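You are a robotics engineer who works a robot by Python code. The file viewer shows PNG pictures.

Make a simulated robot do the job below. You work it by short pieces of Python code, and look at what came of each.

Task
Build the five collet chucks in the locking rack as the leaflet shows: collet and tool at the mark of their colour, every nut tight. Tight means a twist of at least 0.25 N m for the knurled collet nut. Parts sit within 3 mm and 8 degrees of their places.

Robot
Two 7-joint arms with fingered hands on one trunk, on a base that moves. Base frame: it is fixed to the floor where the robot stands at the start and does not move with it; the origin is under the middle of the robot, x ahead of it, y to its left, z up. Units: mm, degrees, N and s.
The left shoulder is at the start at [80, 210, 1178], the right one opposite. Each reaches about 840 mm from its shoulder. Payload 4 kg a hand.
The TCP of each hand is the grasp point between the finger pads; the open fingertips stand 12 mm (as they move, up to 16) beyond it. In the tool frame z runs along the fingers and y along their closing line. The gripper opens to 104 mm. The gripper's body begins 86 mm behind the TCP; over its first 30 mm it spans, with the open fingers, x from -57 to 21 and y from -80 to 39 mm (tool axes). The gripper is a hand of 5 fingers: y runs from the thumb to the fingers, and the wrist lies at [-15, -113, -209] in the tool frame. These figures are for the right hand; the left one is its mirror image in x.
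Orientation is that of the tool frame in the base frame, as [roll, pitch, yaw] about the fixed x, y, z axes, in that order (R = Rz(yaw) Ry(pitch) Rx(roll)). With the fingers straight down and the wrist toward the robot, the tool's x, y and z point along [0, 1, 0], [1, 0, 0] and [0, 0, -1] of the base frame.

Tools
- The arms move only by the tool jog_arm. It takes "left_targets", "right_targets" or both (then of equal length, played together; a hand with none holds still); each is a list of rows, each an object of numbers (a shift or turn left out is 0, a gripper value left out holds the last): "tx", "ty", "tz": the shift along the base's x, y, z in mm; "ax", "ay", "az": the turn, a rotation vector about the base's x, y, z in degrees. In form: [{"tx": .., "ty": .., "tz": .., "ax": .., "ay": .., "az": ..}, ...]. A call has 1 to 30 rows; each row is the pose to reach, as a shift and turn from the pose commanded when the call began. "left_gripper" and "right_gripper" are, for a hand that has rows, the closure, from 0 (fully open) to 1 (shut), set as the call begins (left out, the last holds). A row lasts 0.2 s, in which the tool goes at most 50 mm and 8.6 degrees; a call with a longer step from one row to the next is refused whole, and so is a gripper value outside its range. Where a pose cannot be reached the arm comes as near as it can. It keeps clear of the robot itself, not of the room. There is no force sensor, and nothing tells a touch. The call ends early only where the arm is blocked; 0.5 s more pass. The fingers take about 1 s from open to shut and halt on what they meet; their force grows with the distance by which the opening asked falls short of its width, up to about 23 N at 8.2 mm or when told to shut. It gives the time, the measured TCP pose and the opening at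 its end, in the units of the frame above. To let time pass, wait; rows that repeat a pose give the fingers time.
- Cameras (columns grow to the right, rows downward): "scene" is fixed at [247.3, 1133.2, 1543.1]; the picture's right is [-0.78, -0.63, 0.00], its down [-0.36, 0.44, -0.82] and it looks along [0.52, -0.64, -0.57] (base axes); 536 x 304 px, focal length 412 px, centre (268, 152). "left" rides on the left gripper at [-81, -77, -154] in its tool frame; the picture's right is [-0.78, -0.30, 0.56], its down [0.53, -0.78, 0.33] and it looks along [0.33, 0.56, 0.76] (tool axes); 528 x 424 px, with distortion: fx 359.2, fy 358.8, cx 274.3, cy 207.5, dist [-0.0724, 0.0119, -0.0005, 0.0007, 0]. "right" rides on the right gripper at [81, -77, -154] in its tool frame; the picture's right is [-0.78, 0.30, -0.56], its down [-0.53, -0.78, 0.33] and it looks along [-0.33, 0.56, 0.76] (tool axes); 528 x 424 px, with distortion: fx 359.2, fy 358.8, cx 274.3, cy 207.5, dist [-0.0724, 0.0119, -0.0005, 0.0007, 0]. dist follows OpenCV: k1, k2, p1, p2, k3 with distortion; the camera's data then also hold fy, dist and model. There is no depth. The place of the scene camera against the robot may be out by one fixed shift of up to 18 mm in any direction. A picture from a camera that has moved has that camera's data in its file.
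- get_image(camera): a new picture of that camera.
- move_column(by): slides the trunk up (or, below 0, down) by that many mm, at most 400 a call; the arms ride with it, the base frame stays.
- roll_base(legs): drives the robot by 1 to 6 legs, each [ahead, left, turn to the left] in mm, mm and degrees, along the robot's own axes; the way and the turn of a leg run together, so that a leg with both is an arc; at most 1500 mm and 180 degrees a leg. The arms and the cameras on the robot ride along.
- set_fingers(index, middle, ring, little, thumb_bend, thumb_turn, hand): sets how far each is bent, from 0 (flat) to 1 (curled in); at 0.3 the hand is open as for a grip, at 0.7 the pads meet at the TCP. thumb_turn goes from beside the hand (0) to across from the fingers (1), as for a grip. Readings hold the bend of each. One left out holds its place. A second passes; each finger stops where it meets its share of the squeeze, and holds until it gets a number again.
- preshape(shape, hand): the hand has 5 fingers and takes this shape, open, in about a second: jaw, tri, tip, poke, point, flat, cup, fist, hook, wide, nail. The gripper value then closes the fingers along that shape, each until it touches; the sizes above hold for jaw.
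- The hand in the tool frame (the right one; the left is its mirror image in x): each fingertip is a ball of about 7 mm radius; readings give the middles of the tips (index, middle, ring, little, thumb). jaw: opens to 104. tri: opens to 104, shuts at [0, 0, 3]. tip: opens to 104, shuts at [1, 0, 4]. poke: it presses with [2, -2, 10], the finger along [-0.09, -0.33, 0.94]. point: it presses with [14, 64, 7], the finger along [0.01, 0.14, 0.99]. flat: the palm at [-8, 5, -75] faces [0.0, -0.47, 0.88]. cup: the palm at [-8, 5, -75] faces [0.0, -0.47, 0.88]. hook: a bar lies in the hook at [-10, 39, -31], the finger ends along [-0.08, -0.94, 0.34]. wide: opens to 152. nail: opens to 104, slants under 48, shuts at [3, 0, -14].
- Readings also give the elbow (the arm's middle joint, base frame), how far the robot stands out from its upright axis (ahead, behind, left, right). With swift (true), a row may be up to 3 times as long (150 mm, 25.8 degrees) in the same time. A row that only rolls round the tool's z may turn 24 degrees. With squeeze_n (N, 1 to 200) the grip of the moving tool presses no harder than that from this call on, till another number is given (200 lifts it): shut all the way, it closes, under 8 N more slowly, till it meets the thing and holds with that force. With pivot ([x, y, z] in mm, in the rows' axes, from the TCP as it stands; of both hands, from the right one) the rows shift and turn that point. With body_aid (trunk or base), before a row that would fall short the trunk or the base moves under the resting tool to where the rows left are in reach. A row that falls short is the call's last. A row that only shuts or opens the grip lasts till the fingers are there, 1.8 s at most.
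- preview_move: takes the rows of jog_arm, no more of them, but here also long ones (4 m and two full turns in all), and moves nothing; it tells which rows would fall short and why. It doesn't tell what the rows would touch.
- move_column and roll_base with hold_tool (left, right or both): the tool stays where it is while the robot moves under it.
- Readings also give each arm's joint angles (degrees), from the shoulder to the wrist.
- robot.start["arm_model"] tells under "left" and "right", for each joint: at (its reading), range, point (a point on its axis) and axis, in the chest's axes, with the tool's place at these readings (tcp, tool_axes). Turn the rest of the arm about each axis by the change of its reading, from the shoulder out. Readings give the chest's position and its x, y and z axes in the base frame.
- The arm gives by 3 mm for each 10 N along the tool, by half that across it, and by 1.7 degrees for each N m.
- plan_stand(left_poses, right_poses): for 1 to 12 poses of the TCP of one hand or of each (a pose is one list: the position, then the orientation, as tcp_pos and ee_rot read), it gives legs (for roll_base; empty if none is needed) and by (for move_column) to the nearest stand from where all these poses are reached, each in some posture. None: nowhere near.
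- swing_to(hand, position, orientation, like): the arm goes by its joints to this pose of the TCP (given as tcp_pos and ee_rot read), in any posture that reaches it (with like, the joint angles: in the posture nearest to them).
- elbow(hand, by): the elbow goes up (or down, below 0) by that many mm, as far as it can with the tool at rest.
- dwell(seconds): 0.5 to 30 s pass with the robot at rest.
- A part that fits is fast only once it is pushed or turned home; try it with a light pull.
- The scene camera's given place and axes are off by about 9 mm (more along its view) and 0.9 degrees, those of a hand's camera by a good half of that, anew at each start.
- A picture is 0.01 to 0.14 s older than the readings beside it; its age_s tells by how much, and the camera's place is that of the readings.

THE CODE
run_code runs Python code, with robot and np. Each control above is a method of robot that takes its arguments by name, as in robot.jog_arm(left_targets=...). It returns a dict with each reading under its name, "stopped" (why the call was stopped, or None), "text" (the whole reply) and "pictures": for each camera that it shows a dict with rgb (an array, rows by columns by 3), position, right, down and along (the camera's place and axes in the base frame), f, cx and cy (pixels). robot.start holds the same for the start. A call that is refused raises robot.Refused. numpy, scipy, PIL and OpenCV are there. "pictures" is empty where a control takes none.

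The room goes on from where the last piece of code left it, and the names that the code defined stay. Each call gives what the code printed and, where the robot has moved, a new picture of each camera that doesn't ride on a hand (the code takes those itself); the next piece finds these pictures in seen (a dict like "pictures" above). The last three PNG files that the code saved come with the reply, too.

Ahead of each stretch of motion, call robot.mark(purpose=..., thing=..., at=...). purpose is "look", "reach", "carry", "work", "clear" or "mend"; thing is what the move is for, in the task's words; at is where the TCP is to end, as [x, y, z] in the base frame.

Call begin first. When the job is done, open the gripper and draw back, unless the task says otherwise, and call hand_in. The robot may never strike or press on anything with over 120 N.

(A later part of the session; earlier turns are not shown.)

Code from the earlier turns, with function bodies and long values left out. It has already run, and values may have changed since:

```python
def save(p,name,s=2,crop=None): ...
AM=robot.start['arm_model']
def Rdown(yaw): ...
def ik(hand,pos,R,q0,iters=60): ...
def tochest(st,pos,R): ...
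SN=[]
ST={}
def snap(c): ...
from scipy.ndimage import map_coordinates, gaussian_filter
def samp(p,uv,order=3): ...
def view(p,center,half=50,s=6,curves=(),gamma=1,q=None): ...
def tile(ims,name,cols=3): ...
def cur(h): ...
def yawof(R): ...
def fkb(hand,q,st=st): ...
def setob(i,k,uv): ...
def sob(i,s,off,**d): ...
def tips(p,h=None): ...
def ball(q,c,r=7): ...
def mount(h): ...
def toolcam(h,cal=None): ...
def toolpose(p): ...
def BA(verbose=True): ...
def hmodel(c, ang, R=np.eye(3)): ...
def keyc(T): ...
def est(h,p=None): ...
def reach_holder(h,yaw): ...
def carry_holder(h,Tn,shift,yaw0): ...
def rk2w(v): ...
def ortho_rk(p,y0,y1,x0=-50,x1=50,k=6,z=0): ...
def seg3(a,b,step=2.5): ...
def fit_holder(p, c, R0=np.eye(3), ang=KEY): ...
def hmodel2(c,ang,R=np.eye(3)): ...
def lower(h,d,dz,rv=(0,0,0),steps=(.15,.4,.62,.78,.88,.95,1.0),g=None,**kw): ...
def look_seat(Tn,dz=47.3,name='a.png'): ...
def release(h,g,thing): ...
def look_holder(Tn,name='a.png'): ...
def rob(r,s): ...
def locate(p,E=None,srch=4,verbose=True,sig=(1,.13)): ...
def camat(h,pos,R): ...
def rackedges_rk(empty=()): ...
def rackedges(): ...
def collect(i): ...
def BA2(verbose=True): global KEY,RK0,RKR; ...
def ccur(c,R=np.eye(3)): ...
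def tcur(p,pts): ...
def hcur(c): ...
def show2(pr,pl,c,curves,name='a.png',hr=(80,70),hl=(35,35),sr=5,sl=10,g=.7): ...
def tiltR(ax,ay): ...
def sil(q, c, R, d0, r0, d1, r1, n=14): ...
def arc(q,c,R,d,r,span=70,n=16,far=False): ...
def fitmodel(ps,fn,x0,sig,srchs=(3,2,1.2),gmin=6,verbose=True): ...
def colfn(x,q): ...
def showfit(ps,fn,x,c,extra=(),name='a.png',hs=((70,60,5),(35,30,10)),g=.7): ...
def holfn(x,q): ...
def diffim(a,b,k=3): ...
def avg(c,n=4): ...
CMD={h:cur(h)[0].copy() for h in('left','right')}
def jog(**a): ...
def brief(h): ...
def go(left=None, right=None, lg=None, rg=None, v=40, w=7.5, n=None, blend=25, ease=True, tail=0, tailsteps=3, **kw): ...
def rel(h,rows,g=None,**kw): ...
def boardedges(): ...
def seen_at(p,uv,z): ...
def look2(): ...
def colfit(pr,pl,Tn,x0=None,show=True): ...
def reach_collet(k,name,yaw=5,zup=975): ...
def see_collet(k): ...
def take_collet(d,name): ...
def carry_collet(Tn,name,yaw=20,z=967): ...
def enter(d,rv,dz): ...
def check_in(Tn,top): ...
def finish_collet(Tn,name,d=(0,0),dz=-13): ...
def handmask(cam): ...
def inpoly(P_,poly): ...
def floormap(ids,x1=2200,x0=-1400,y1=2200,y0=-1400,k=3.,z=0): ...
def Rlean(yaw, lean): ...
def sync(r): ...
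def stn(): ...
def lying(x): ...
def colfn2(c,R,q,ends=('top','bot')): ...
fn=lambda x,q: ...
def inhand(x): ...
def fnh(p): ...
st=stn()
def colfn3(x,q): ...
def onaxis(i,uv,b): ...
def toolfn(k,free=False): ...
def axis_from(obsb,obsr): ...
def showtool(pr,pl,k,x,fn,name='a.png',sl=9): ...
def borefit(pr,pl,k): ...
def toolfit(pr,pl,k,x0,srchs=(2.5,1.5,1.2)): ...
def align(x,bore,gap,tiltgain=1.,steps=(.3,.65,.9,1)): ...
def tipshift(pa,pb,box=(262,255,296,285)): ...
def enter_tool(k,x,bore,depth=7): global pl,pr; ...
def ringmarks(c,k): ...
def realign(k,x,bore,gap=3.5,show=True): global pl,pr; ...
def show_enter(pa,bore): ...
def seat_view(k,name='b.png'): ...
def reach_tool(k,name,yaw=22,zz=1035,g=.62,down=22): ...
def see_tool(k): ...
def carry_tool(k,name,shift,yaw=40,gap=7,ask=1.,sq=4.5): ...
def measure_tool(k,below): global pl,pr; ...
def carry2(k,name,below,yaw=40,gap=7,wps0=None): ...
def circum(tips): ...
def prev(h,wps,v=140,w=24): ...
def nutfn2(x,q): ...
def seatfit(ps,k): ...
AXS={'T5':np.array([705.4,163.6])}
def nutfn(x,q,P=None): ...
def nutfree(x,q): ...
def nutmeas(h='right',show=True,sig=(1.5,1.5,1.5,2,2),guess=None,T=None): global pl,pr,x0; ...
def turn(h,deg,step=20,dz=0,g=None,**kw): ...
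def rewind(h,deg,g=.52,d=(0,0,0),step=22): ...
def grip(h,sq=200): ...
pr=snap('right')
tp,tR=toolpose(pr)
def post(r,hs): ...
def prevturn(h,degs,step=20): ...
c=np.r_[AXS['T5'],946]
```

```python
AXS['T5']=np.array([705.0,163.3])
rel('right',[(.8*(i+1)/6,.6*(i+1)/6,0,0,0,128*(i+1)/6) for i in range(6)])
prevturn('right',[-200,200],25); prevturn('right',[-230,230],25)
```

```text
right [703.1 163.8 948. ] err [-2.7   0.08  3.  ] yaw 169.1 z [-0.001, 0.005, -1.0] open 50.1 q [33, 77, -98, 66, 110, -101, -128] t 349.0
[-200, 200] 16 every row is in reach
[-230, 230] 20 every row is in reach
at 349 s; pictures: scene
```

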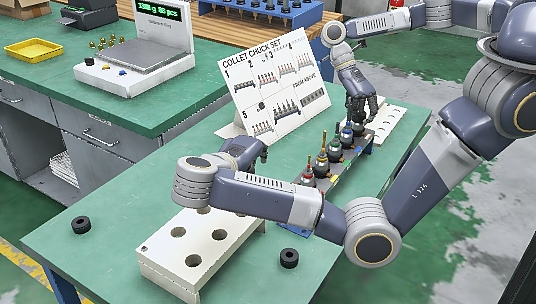

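```python
grip('right',200); pa=snap('right')
turn('right',-210,21,dz=-.9)
x=nutmeas(T='T5',guess=[705,163.3,952.4,0,0])
tile([view(pa,(255,282),(70,65),7,[],.5),view(pr,(255,282),(70,65),7,[],.5)],'b.png')
```

```text
right [704.  163.6 945.9] err [-1.8  -0.12  0.9 ] yaw 168.8 z [-0.003, 0.002, -1.0] open 34.9 q [33, 77, -98, 66, 110, -101, -128] t 350.1
[[8.6, 24.2, 4.0], [-9.5, 23.8, 3.0], [-25.6, -7.2, -58.1], [-35.9, -8.1, -63.6], [0.1, -25.1, 2.5]] (array([0.07, 0.29]), np.float64(25.387247926746717))
right [705.2 161.7 946.9] err [-0.6  -2.02  2.8 ] yaw -41.5 z [0.006, 0.004, -1.0] open 29.6 q [42, 38, -84, 111, 0, -114, 89] t 352.9
turn lag -0.3 [[8.4, 22.9, 3.6], [-8.0, 22.4, 4.3], [-25.1, -4.5, -66.3], [-37.2, -4.9, -71.2], [0.1, -25.1, 2.5]]
fit [706.59 163.23 952.92  -3.98  -1.12] inl [(41, 122), (9, 52)]
tcp [705.12 161.04 946.12] err [-0.68 -2.68  2.02] nut in hand [ 2.66 -0.32 -6.79]
at 353 s; pictures: scene, a.png, b.png
```

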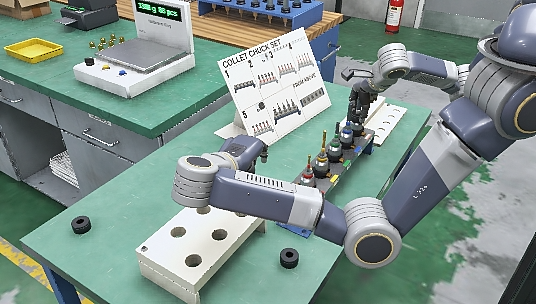

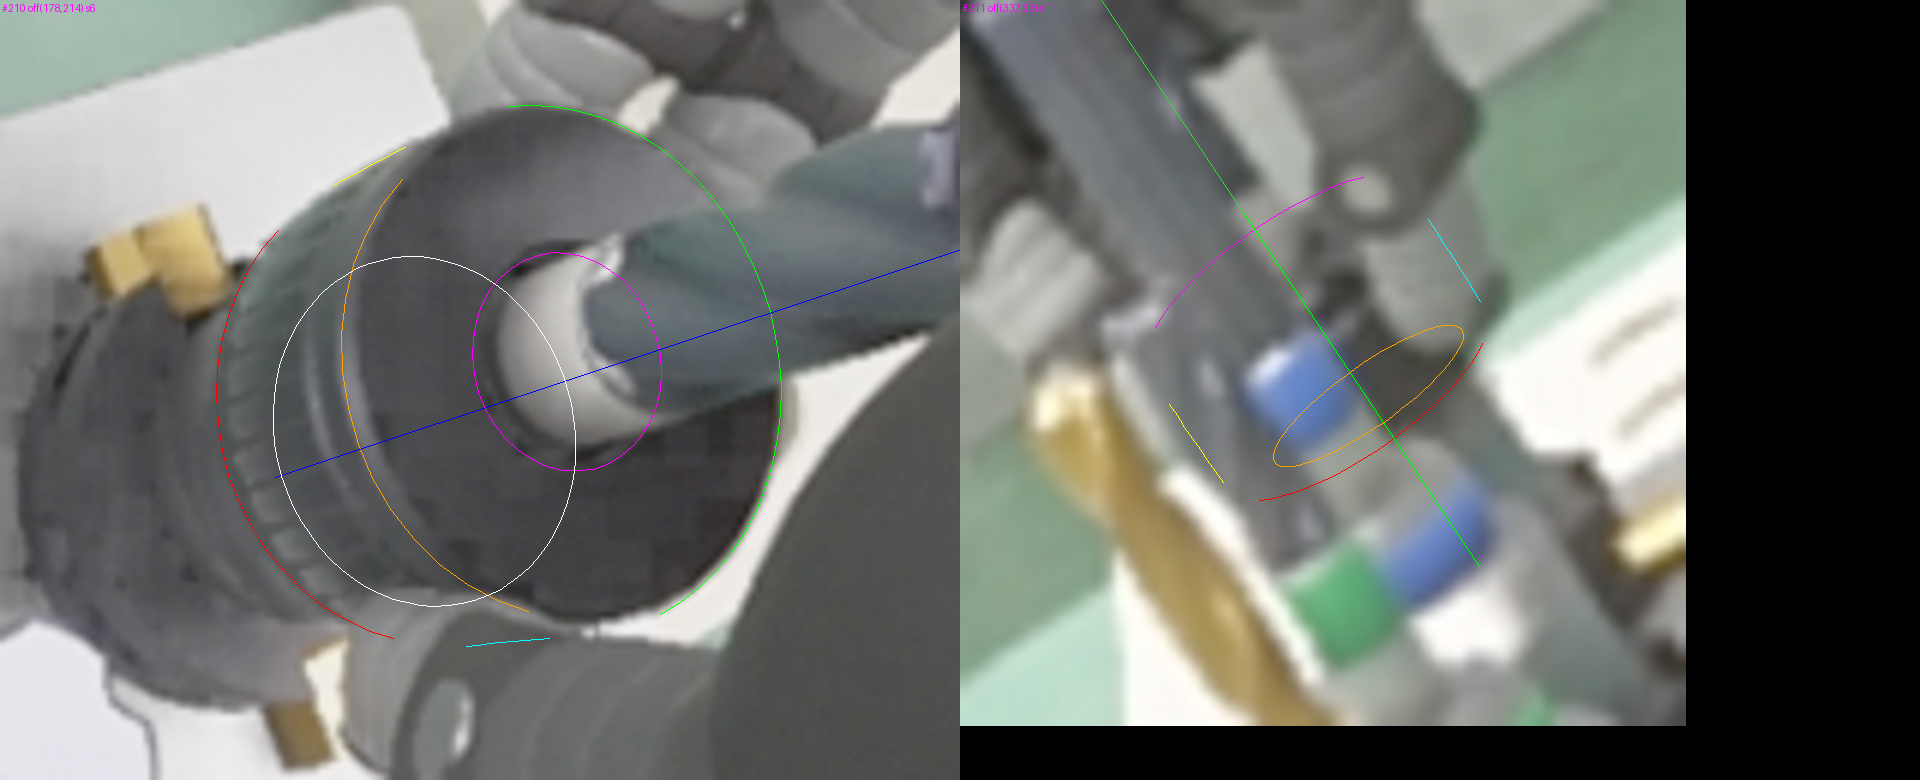

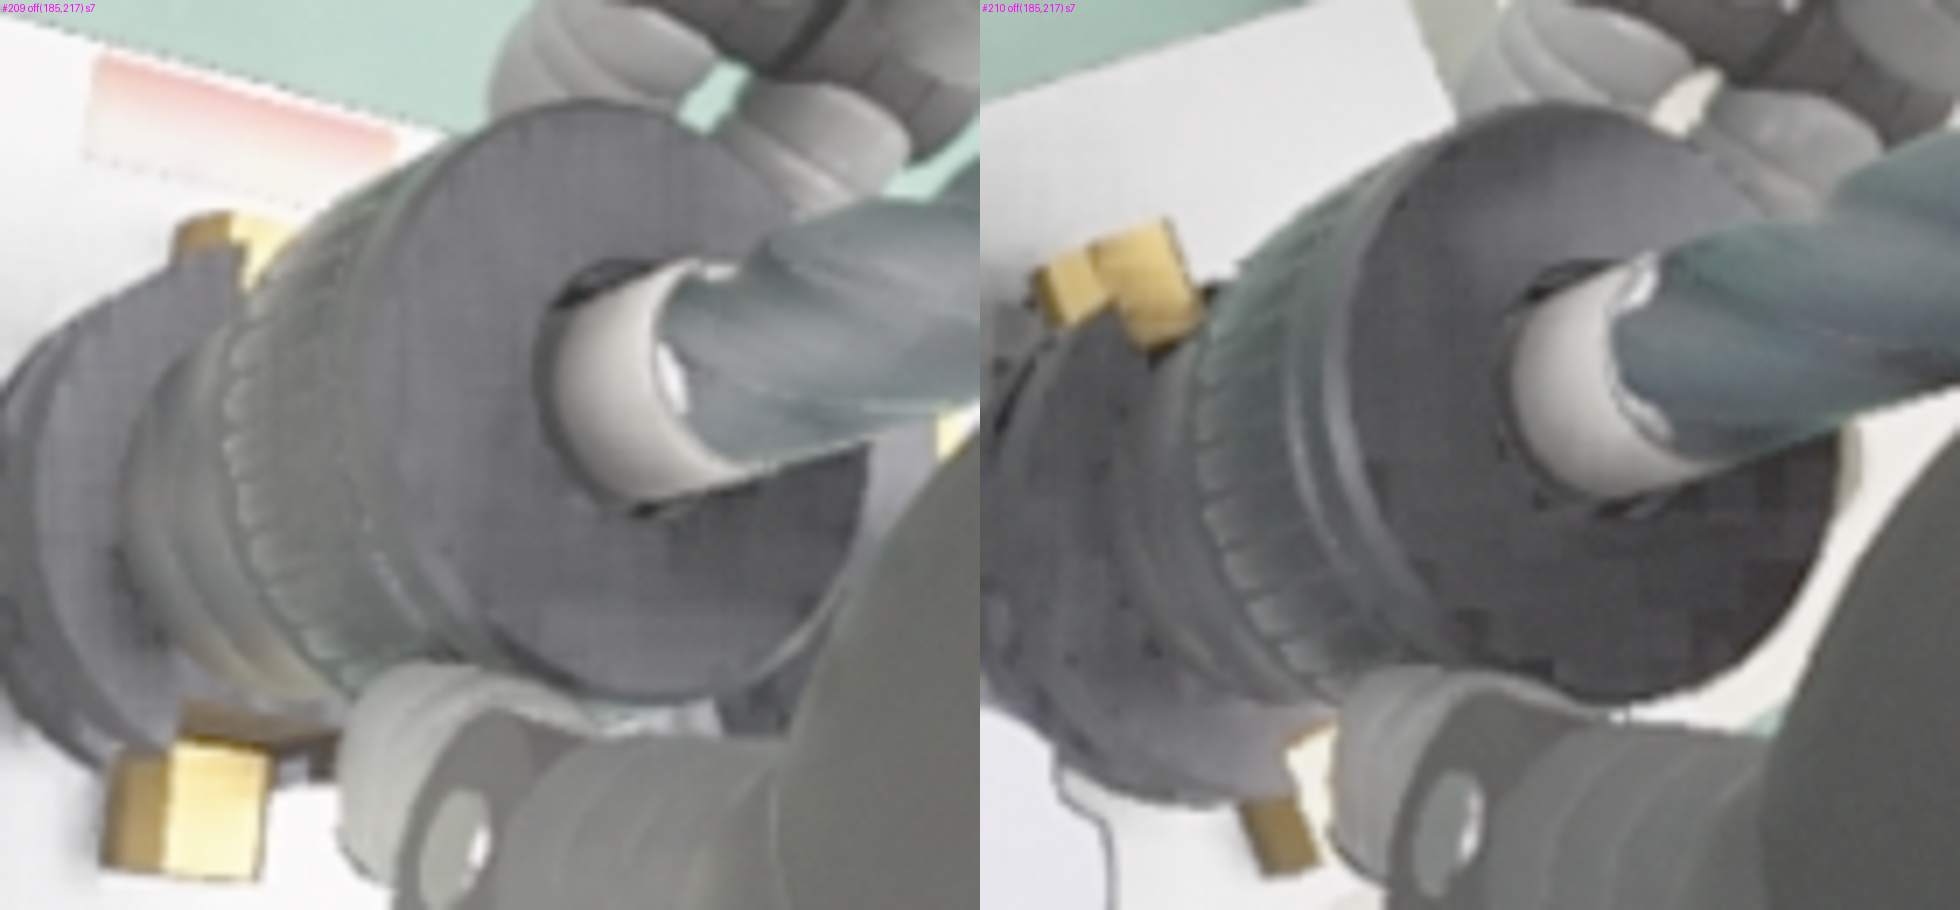

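```python
def stroke(h,deg=210,dz=-.9,d=(0,0,0),sq=200,step=21):
    y0=yawof(cur(h)[1]); rewind(h,deg,d=d); y1=yawof(cur(h)[1])
    if abs((y1-y0-deg+180)%360-180)>5: print('rewind short'); return None
    grip(h,sq); global pa; pa=snap(h)
    return turn(h,-deg,step,dz=dz)
prevturn('right',[210,-210],21)
lag=stroke('right')
x=nutmeas(T='T5',guess=[705,163.3,951.6,0,0],sig=(.7,.7,1.5,.5,.5))
```

```text
[210, -210] 20 every row is in reach
right [703.9 163.  946.3] err [-1.9  -0.72  2.2 ] yaw 168.9 z [-0.002, 0.008, -1.0] open 50.2 q [33, 76, -96, 66, 108, -102, -128] t 356.7
right [704.2 163.2 946. ] err [-1.6  -0.52  1.9 ] yaw 168.6 z [-0.001, 0.004, -1.0] open 30.8 q [33, 76, -96, 66, 108, -102, -128] t 358.2
[[8.8, 23.5, 3.1], [-9.2, 22.3, 3.4], [-24.6, -6.8, -60.1], [-35.4, -7.5, -65.8], [-0.7, -25.5, 2.9]] (array([ 1.36, -0.48]), np.float64(25.106348079257444))
right [704.1 160.7 946.1] err [-1.7  -3.02  2.9 ] yaw -41.5 z [0.005, 0.003, -1.0] open 30.8 q [42, 36, -83, 111, -2, -114, 87] t 360.8
turn lag -0.1 [[8.8, 23.5, 3.1], [-9.2, 22.3, 3.4], [-25.6, -3.7, -64.0], [-37.1, -5.8, -70.7], [-0.8, -25.7, 3.0]]
fit [705.95 162.69 951.27  -0.44  -0.21] inl [(46, 122), (10, 52)]
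tcp [705.41 163.18 945.2 ] err [-0.39 -0.54  2.  ] nut in hand [ 0.01  0.74 -6.07]
at 361 s; pictures: scene, a.png
```

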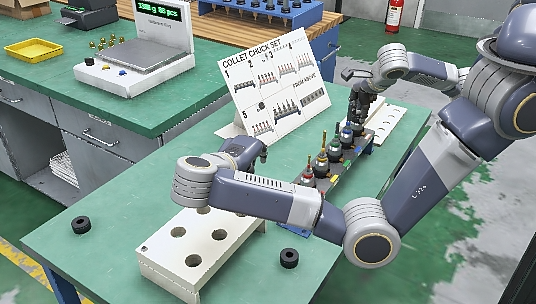

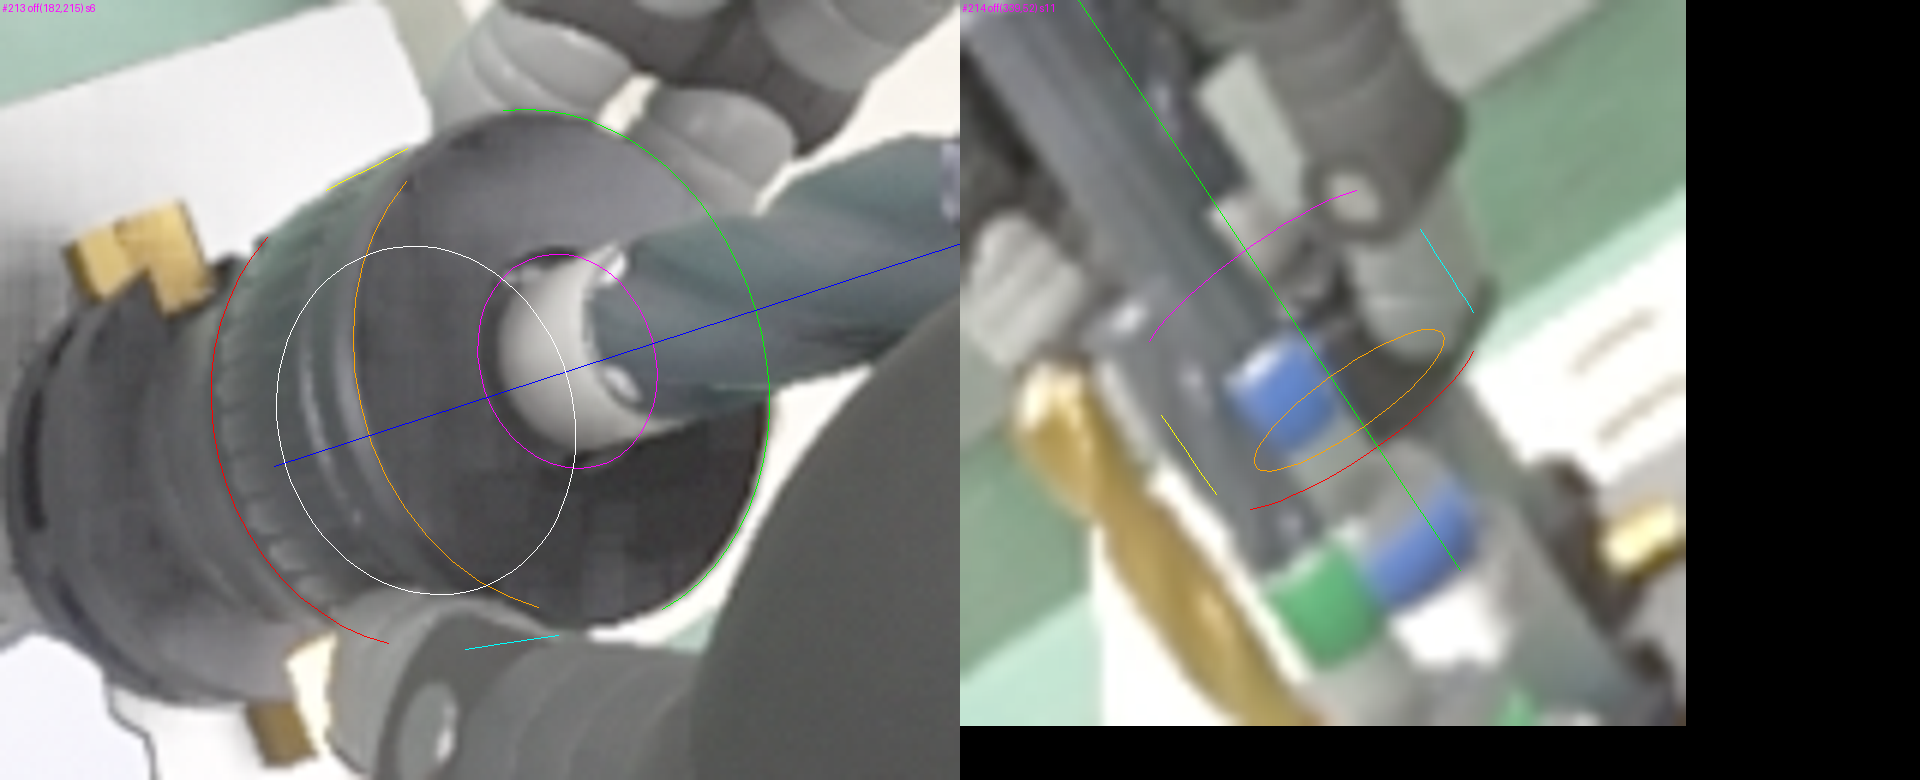

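```python
def twist(h):
    T=np.array(ST[h+'_fingertips']); s=1 if h=='right' else -1
    return s*((T[0,0]+T[1,0])/2-T[4,0])
tot=660
for i in range(3):
    lag=stroke('right'); 
    if lag is None: break
    tot+=210; print('total',tot,'twist',twist('right'))
    x=nutmeas(T='T5',guess=[705.3,163.2,954.4-tot/240,0,0],sig=(.7,.7,1.5,.5,.5))
    if lag>.45 or abs(twist('right'))>2.5: break
tile([view(pa,(255,282),(70,65),7,[],.5),view(pr,(255,282),(70,65),7,[],.5)],'b.png')
```

```text
right [704.  163.1 944.9] err [-1.8  -0.62  1.7 ] yaw 168.6 z [-0.004, 0.004, -1.0] open 50.3 q [33, 75, -94, 66, 107, -103, -127] t 364.4
right [703.5 164.2 946.5] err [-2.3   0.48  3.3 ] yaw 168.5 z [-0.003, 0.004, -1.0] open 32.6 q [33, 75, -94, 66, 107, -103, -127] t 366.7
[[8.9, 23.8, 3.9], [-8.8, 21.9, 3.6], [-25.3, -6.3, -64.9], [-37.0, -5.7, -70.2], [-1.4, -26.6, 2.3]] (array([ 2.63, -1.17]), np.float64(25.74631589527763))
right [703.8 161.9 944.8] err [-2.   -1.82  2.5 ] yaw -41.3 z [0.002, -0.006, -1.0] open 30.0 q [42, 35, -82, 111, -3, -114, 86] t 369.2
turn lag 0.2 [[8.8, 22.3, 4.4], [-8.8, 21.9, 3.6], [-25.1, -5.4, -65.8], [-37.0, -5.2, -69.9], [-0.8, -25.3, 3.0]]
total 870 twist 0.8
fit [706.32 162.99 950.51   0.35  -0.1 ] inl [(49, 122), (9, 52)]
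tcp [704.89 162.32 944.42] err [-0.91 -1.4   2.12] nut in hand [ 1.42  0.66 -6.1 ]
right [703.6 163.9 942. ] err [-2.2   0.18 -0.3 ] yaw 168.7 z [-0.003, 0.004, -1.0] open 50.0 q [33, 74, -94, 66, 106, -103, -127] t 372.8
right [703.6 163.7 941.7] err [-2.2  -0.02 -0.6 ] yaw 168.6 z [0.0, -0.0, -1.0] open 29.5 q [33, 74, -94, 67, 106, -103, -127] t 374.9
[[10.1, 22.0, 4.2], [-8.7, 21.9, 3.9], [-25.5, -6.2, -65.0], [-37.0, -6.7, -69.4], [0.6, -26.6, 3.0]] (array([ 0.82, -1.42]), np.float64(25.1856551377262))
right [703.1 160.8 943.5] err [-2.7  -2.92  2.1 ] yaw -41.2 z [0.004, -0.001, -1.0] open 29.5 q [42, 33, -82, 111, -5, -113, 84] t 377.4
turn lag 0.2 [[9.7, 22.2, 4.4], [-8.7, 21.9, 3.9], [-24.9, -3.5, -65.5], [-37.6, -6.6, -71.1], [-0.6, -26.5, 2.8]]
total 1080 twist 1.1
fit [705.2  163.2  949.81  -0.17  -0.18] inl [(46, 122), (18, 52)]
tcp [704.96 163.16 942.52] err [-0.84 -0.56  1.12] nut in hand [ 0.2   0.18 -7.29]
right [704.3 163.4 943. ] err [-1.5  -0.32  1.6 ] yaw 168.4 z [-0.004, 0.004, -1.0] open 50.3 q [33, 74, -94, 66, 107, -103, -127] t 381.5
right [704.  162.4 942.8] err [-1.8  -1.32  1.4 ] yaw 168.4 z [-0.005, 0.003, -1.0] open 34.4 q [33, 74, -94, 66, 107, -103, -127] t 382.6
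[[9.1, 24.7, 4.8], [-9.7, 23.5, 3.4], [-24.8, -6.9, -58.5], [-36.5, -9.1, -63.0], [0.0, -25.0, 2.1]] (array([1.21, 0.46]), np.float64(25.49044362624895))
right [705.4 161.7 942.3] err [-0.4  -2.02  1.8 ] yaw -41.5 z [0.003, -0.002, -1.0] open 29.7 q [42, 33, -82, 110, -5, -113, 84] t 385.1
turn lag 0.1 [[9.4, 22.4, 4.6], [-8.8, 22.0, 4.5], [-26.2, -3.9, -66.6], [-36.7, -6.8, -71.1], [-0.3, -26.3, 3.7]]
total 1290 twist 0.5999999999999999
fit [706.84 164.06 949.4   -0.24   0.03] inl [(46, 122), (8, 52)]
tcp [705.78 163.01 942.5 ] err [-0.02 -0.71  2.  ] nut in hand [ 1.48  0.13 -6.9 ]
at 385 s; pictures: scene, a.png, b.png
```

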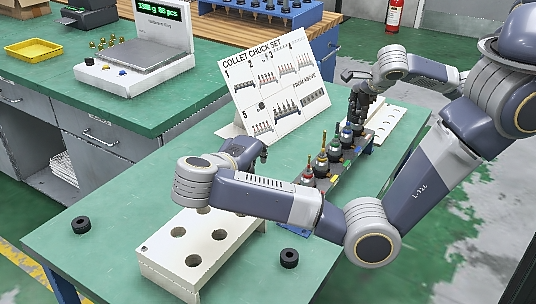

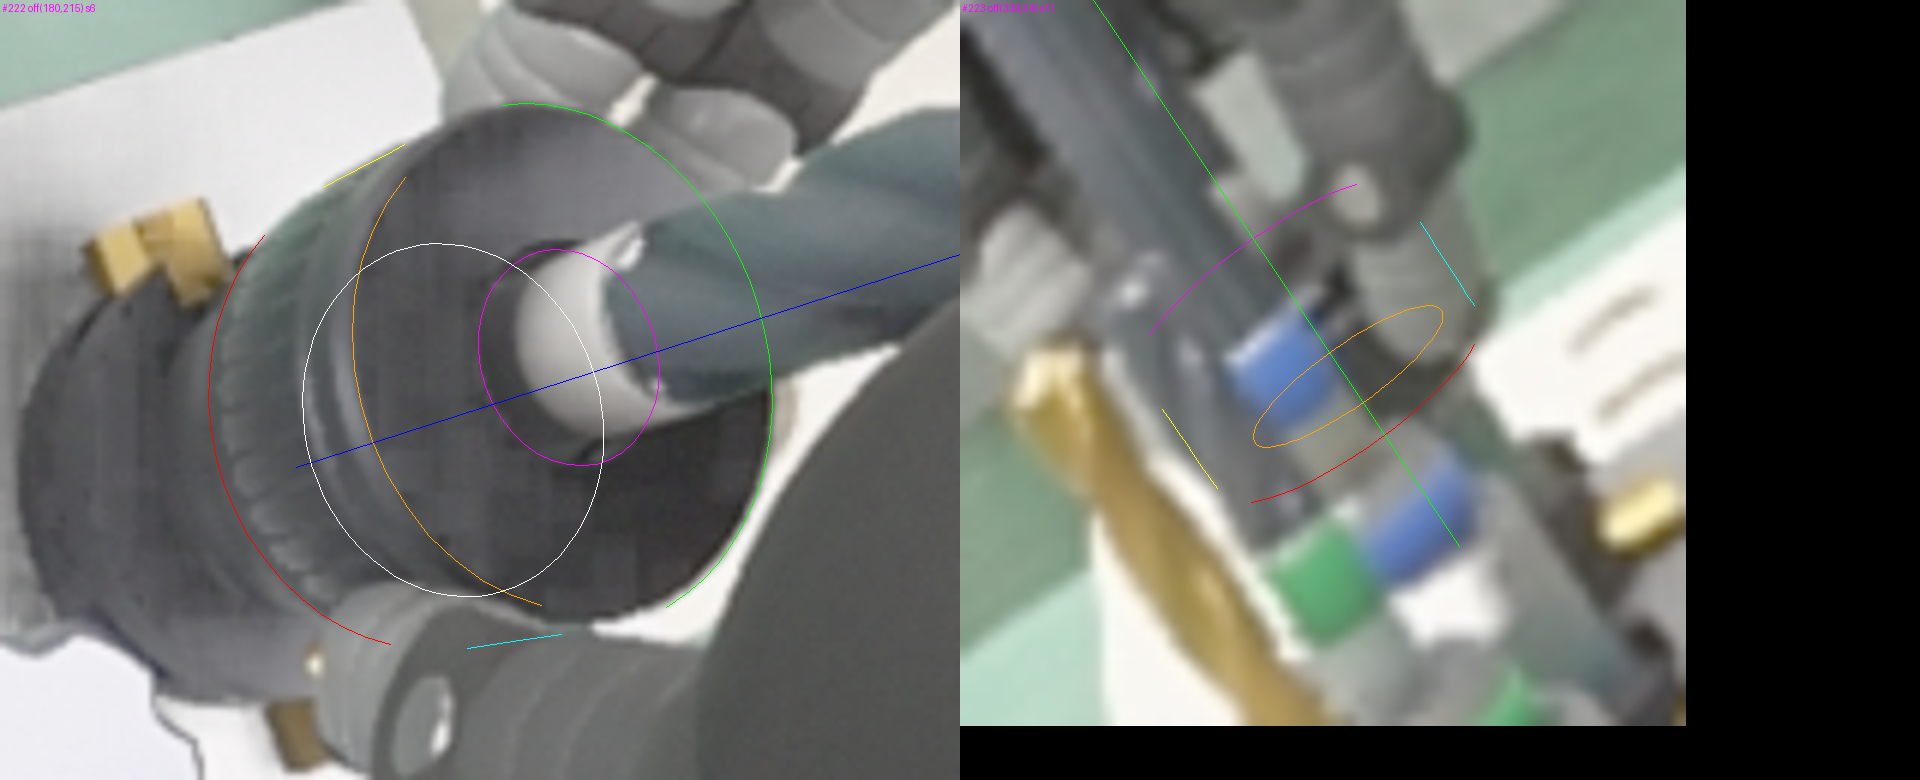

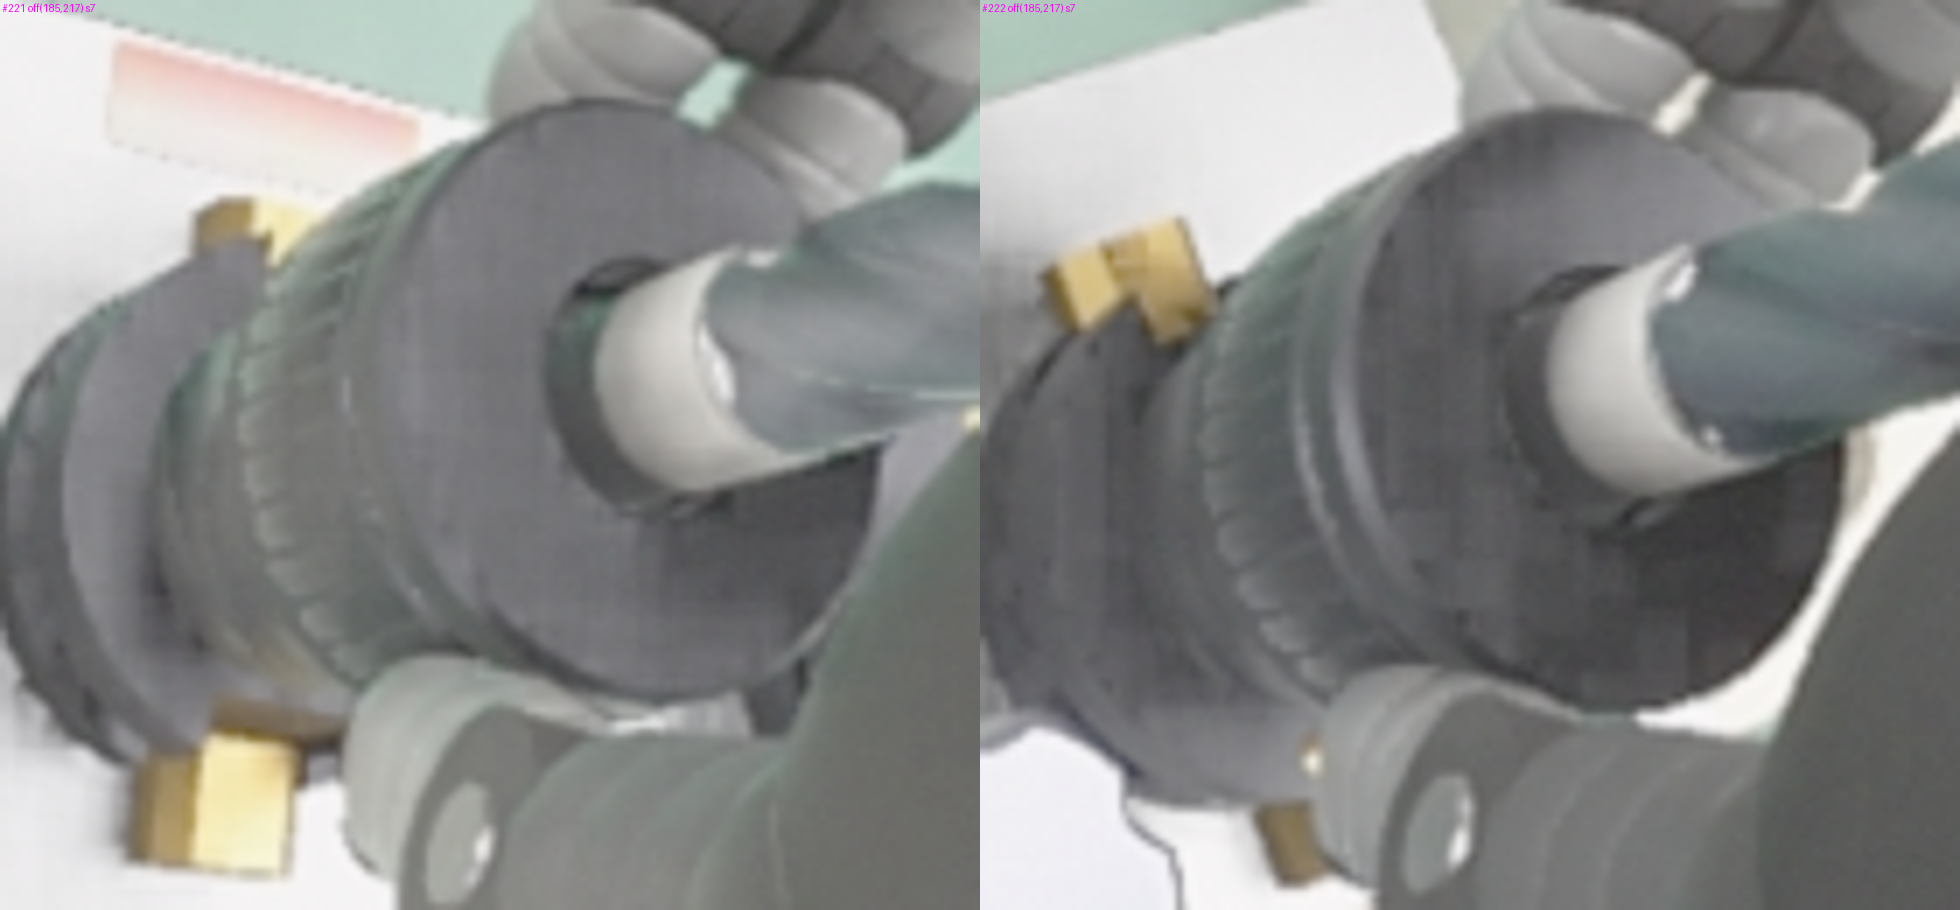

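```python
ids=[200,209,212,215,218,221]
ps=[[p for p in SN if p['id']==i][0] for i in ids]
def prof(p,a=(250,281.5),b=(305,264)):
    uv=np.linspace(a,b,221); return samp(p,uv,3).mean(1)
for p in ps:
    I=prof(p); g=np.gradient(gaussian_filter(I,2)); i1=g.argmax(); i0=g[:i1-4].argmin(); print(p['id'],p['cam'],'hole edge',i0/4,'ring edge',i1/4,'gap',(i1-i0)/4)
tile([view(p,(275,275),(28,24),10,[],.6) for p in ps],'a.png')
```

```text
200 right hole edge 25.5 ring edge 27.0 gap 1.5
209 right hole edge 28.25 ring edge 30.25 gap 2.0
212 right hole edge 30.25 ring edge 31.75 gap 1.5
215 right hole edge 30.25 ring edge 32.0 gap 1.75
218 right hole edge 14.0 ring edge 20.5 gap 6.5
221 right hole edge 13.75 ring edge 36.75 gap 23.0
at 385 s; pictures: a.png
```

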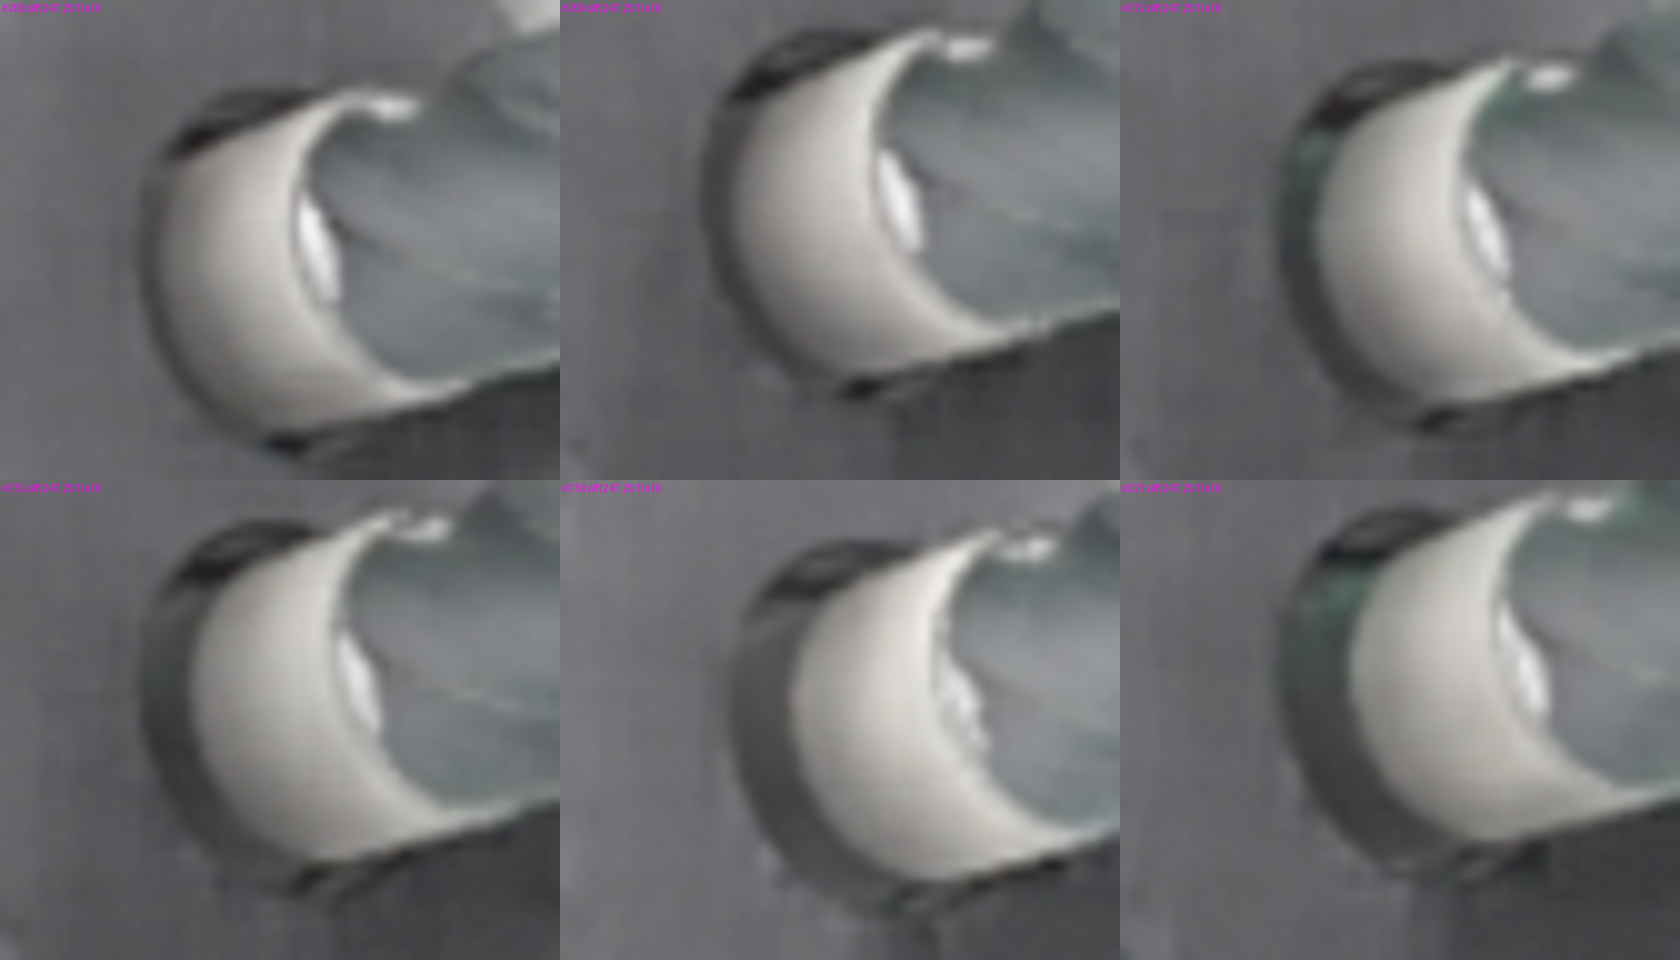

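```python
PA=[ps[-1]]
for i in range(2):
    lag=stroke('right'); 
    if lag is None: break
    PA.append(pa); tot+=210; print('total',tot,'twist',twist('right'))
    x=nutmeas(T='T5',guess=[705.3,163.2,954.4-tot/240,0,0],sig=(.7,.7,1.5,.5,.5))
    if lag>.45 or abs(twist('right'))>2.5: break
tile([view(p,(275,275),(28,24),10,[],.6) for p in PA],'b.png')
```

```text
right [704.2 164.7 941. ] err [-1.6   0.98  0.5 ] yaw 169.1 z [-0.002, 0.006, -1.0] open 49.5 q [33, 74, -94, 66, 106, -103, -128] t 388.6
right [705.5 165.4 940.7] err [-0.3   1.68  0.2 ] yaw 168.8 z [-0.002, 0.006, -1.0] open 30.1 q [33, 74, -94, 66, 106, -103, -128] t 390.5
[[8.6, 23.5, 4.2], [-9.3, 21.8, 2.9], [-24.7, -5.3, -64.1], [-36.4, -7.2, -67.8], [0.2, -26.5, 3.1]] (array([ 1.9 , -1.08]), np.float64(25.476403808166562))
right [703.8 162.  940.2] err [-2.   -1.72  0.6 ] yaw -41.0 z [0.005, -0.002, -1.0] open 28.9 q [42, 32, -81, 111, -6, -113, 84] t 393.0
turn lag 0.2 [[9.3, 21.7, 4.0], [-9.6, 23.1, 3.9], [-24.6, -5.2, -66.2], [-36.4, -4.9, -71.1], [-2.3, -24.2, 2.8]]
total 1500 twist 2.1500000000000004
fit [704.93 161.83 947.74  -0.5   -0.2 ] inl [(47, 122), (14, 52)]
tcp [704.55 163.37 941.02] err [-1.26 -0.35  1.42] nut in hand [-0.89  1.35 -6.72]
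right [705.1 163.8 940.8] err [-0.7   0.08  1.2 ] yaw 168.4 z [-0.001, 0.004, -1.0] open 49.9 q [33, 74, -94, 66, 106, -103, -127] t 397.2
right [704.4 163.7 940.4] err [-1.4  -0.02  0.8 ] yaw 168.5 z [-0.003, 0.004, -1.0] open 34.5 q [33, 74, -94, 66, 106, -103, -127] t 398.3
[[9.4, 23.8, 3.9], [-8.6, 23.7, 4.0], [-25.1, -7.8, -57.8], [-36.0, -7.2, -63.9], [-0.3, -24.9, 2.3]] (array([0.53, 0.25]), np.float64(25.164298148202377))
right [709.4 152.4 944.3] err [  3.6  -11.32   5.6 ] yaw -41.6 z [0.042, 0.019, -0.999] open 5.5 q [45, 34, -84, 112, -5, -111, 86] t 400.9
turn lag -0.15 [[10.7, 10.9, 4.5], [-9.9, 11.6, 5.4], [-25.4, -4.1, -65.2], [-36.4, -5.7, -70.9], [-7.0, 10.0, -7.3]]
total 1710 twist 7.3999999999999995
fit [704.96 162.65 946.59   0.52   0.22] inl [(25, 122), (18, 52)]
tcp [709.45 154.12 944.65] err [ 3.65 -9.6   5.95] nut in hand [ 3.46 -8.99 -1.96]
at 401 s; pictures: scene, a.png, b.png
```

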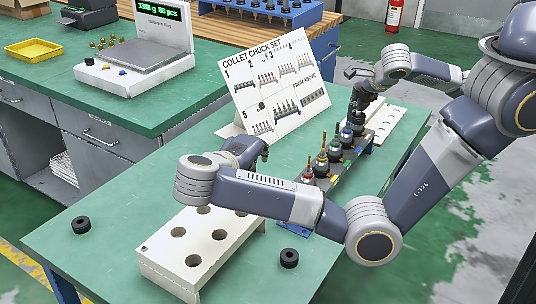

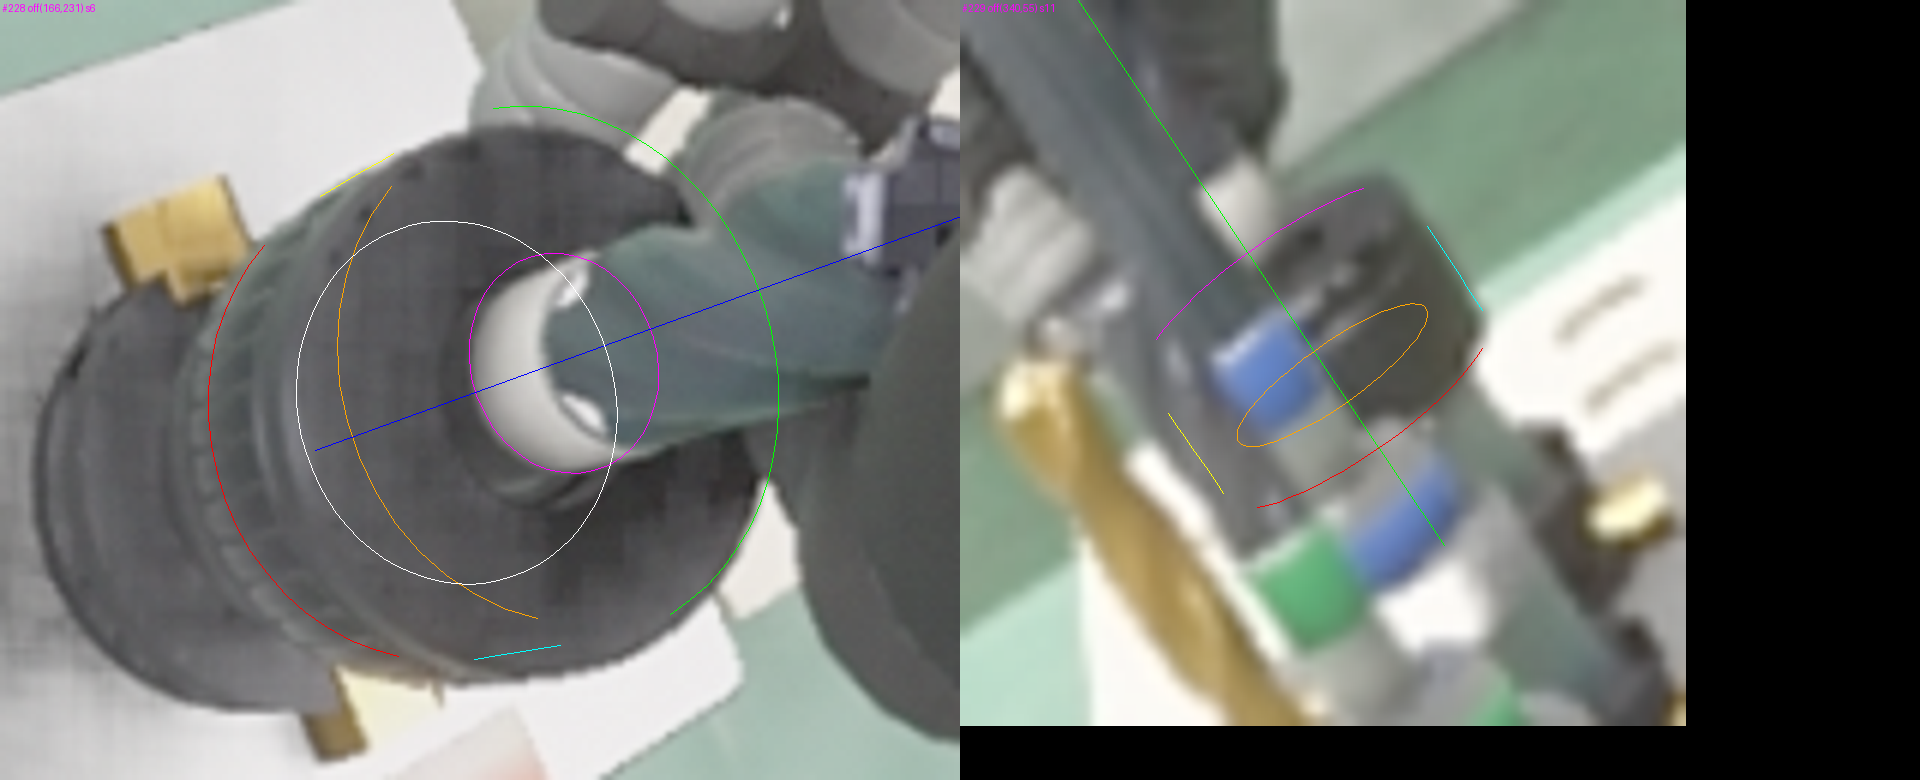

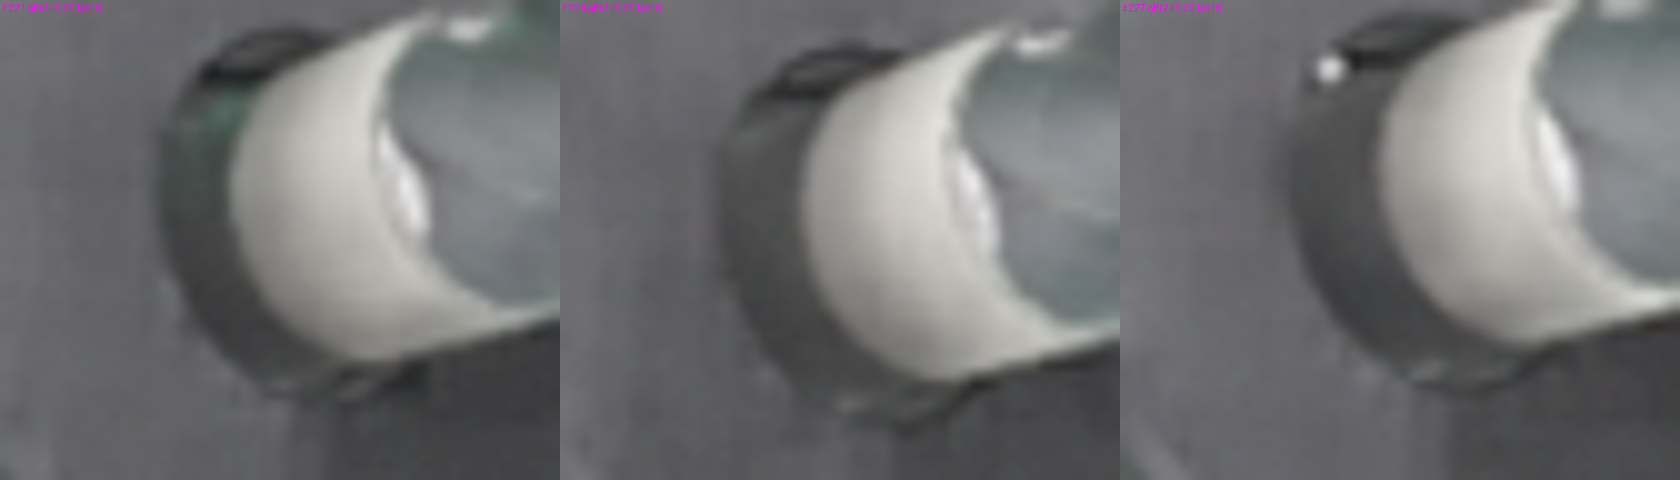

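```python
robot.mark(purpose='mend',thing='collet nut',at=(CMD['right']+[0,0,9]).tolist())
rel('right',[(0,0,3),(0,0,6),(0,0,9),(0,0,9),(0,0,9)],g=.5); print(ST['right_fingertips'])
x=nutmeas(T='T5',guess=[705.3,163.2,947.8,0,0],sig=(.7,.7,1.5,.5,.5)); save(pr,'b.png',2.5)
```

```text
right [703.9 163.6 950.9] err [-1.9  -0.12  3.2 ] yaw -41.2 z [-0.002, -0.003, -1.0] open 53.5 q [41, 35, -81, 111, -3, -115, 85] t 403.0
[[8.5, 33.4, 4.1], [-9.4, 33.3, 3.2], [-23.7, -7.8, -54.7], [-35.8, -7.9, -62.6], [-0.2, -34.2, 2.4]]
fit [704.98 163.41 948.54   0.84   0.02] inl [(73, 122), (7, 52)]
tcp [704.71 164.35 949.86] err [-1.09  0.62  2.16] nut in hand [-0.52  0.82  1.32]
at 403 s; pictures: scene, a.png, b.png
```

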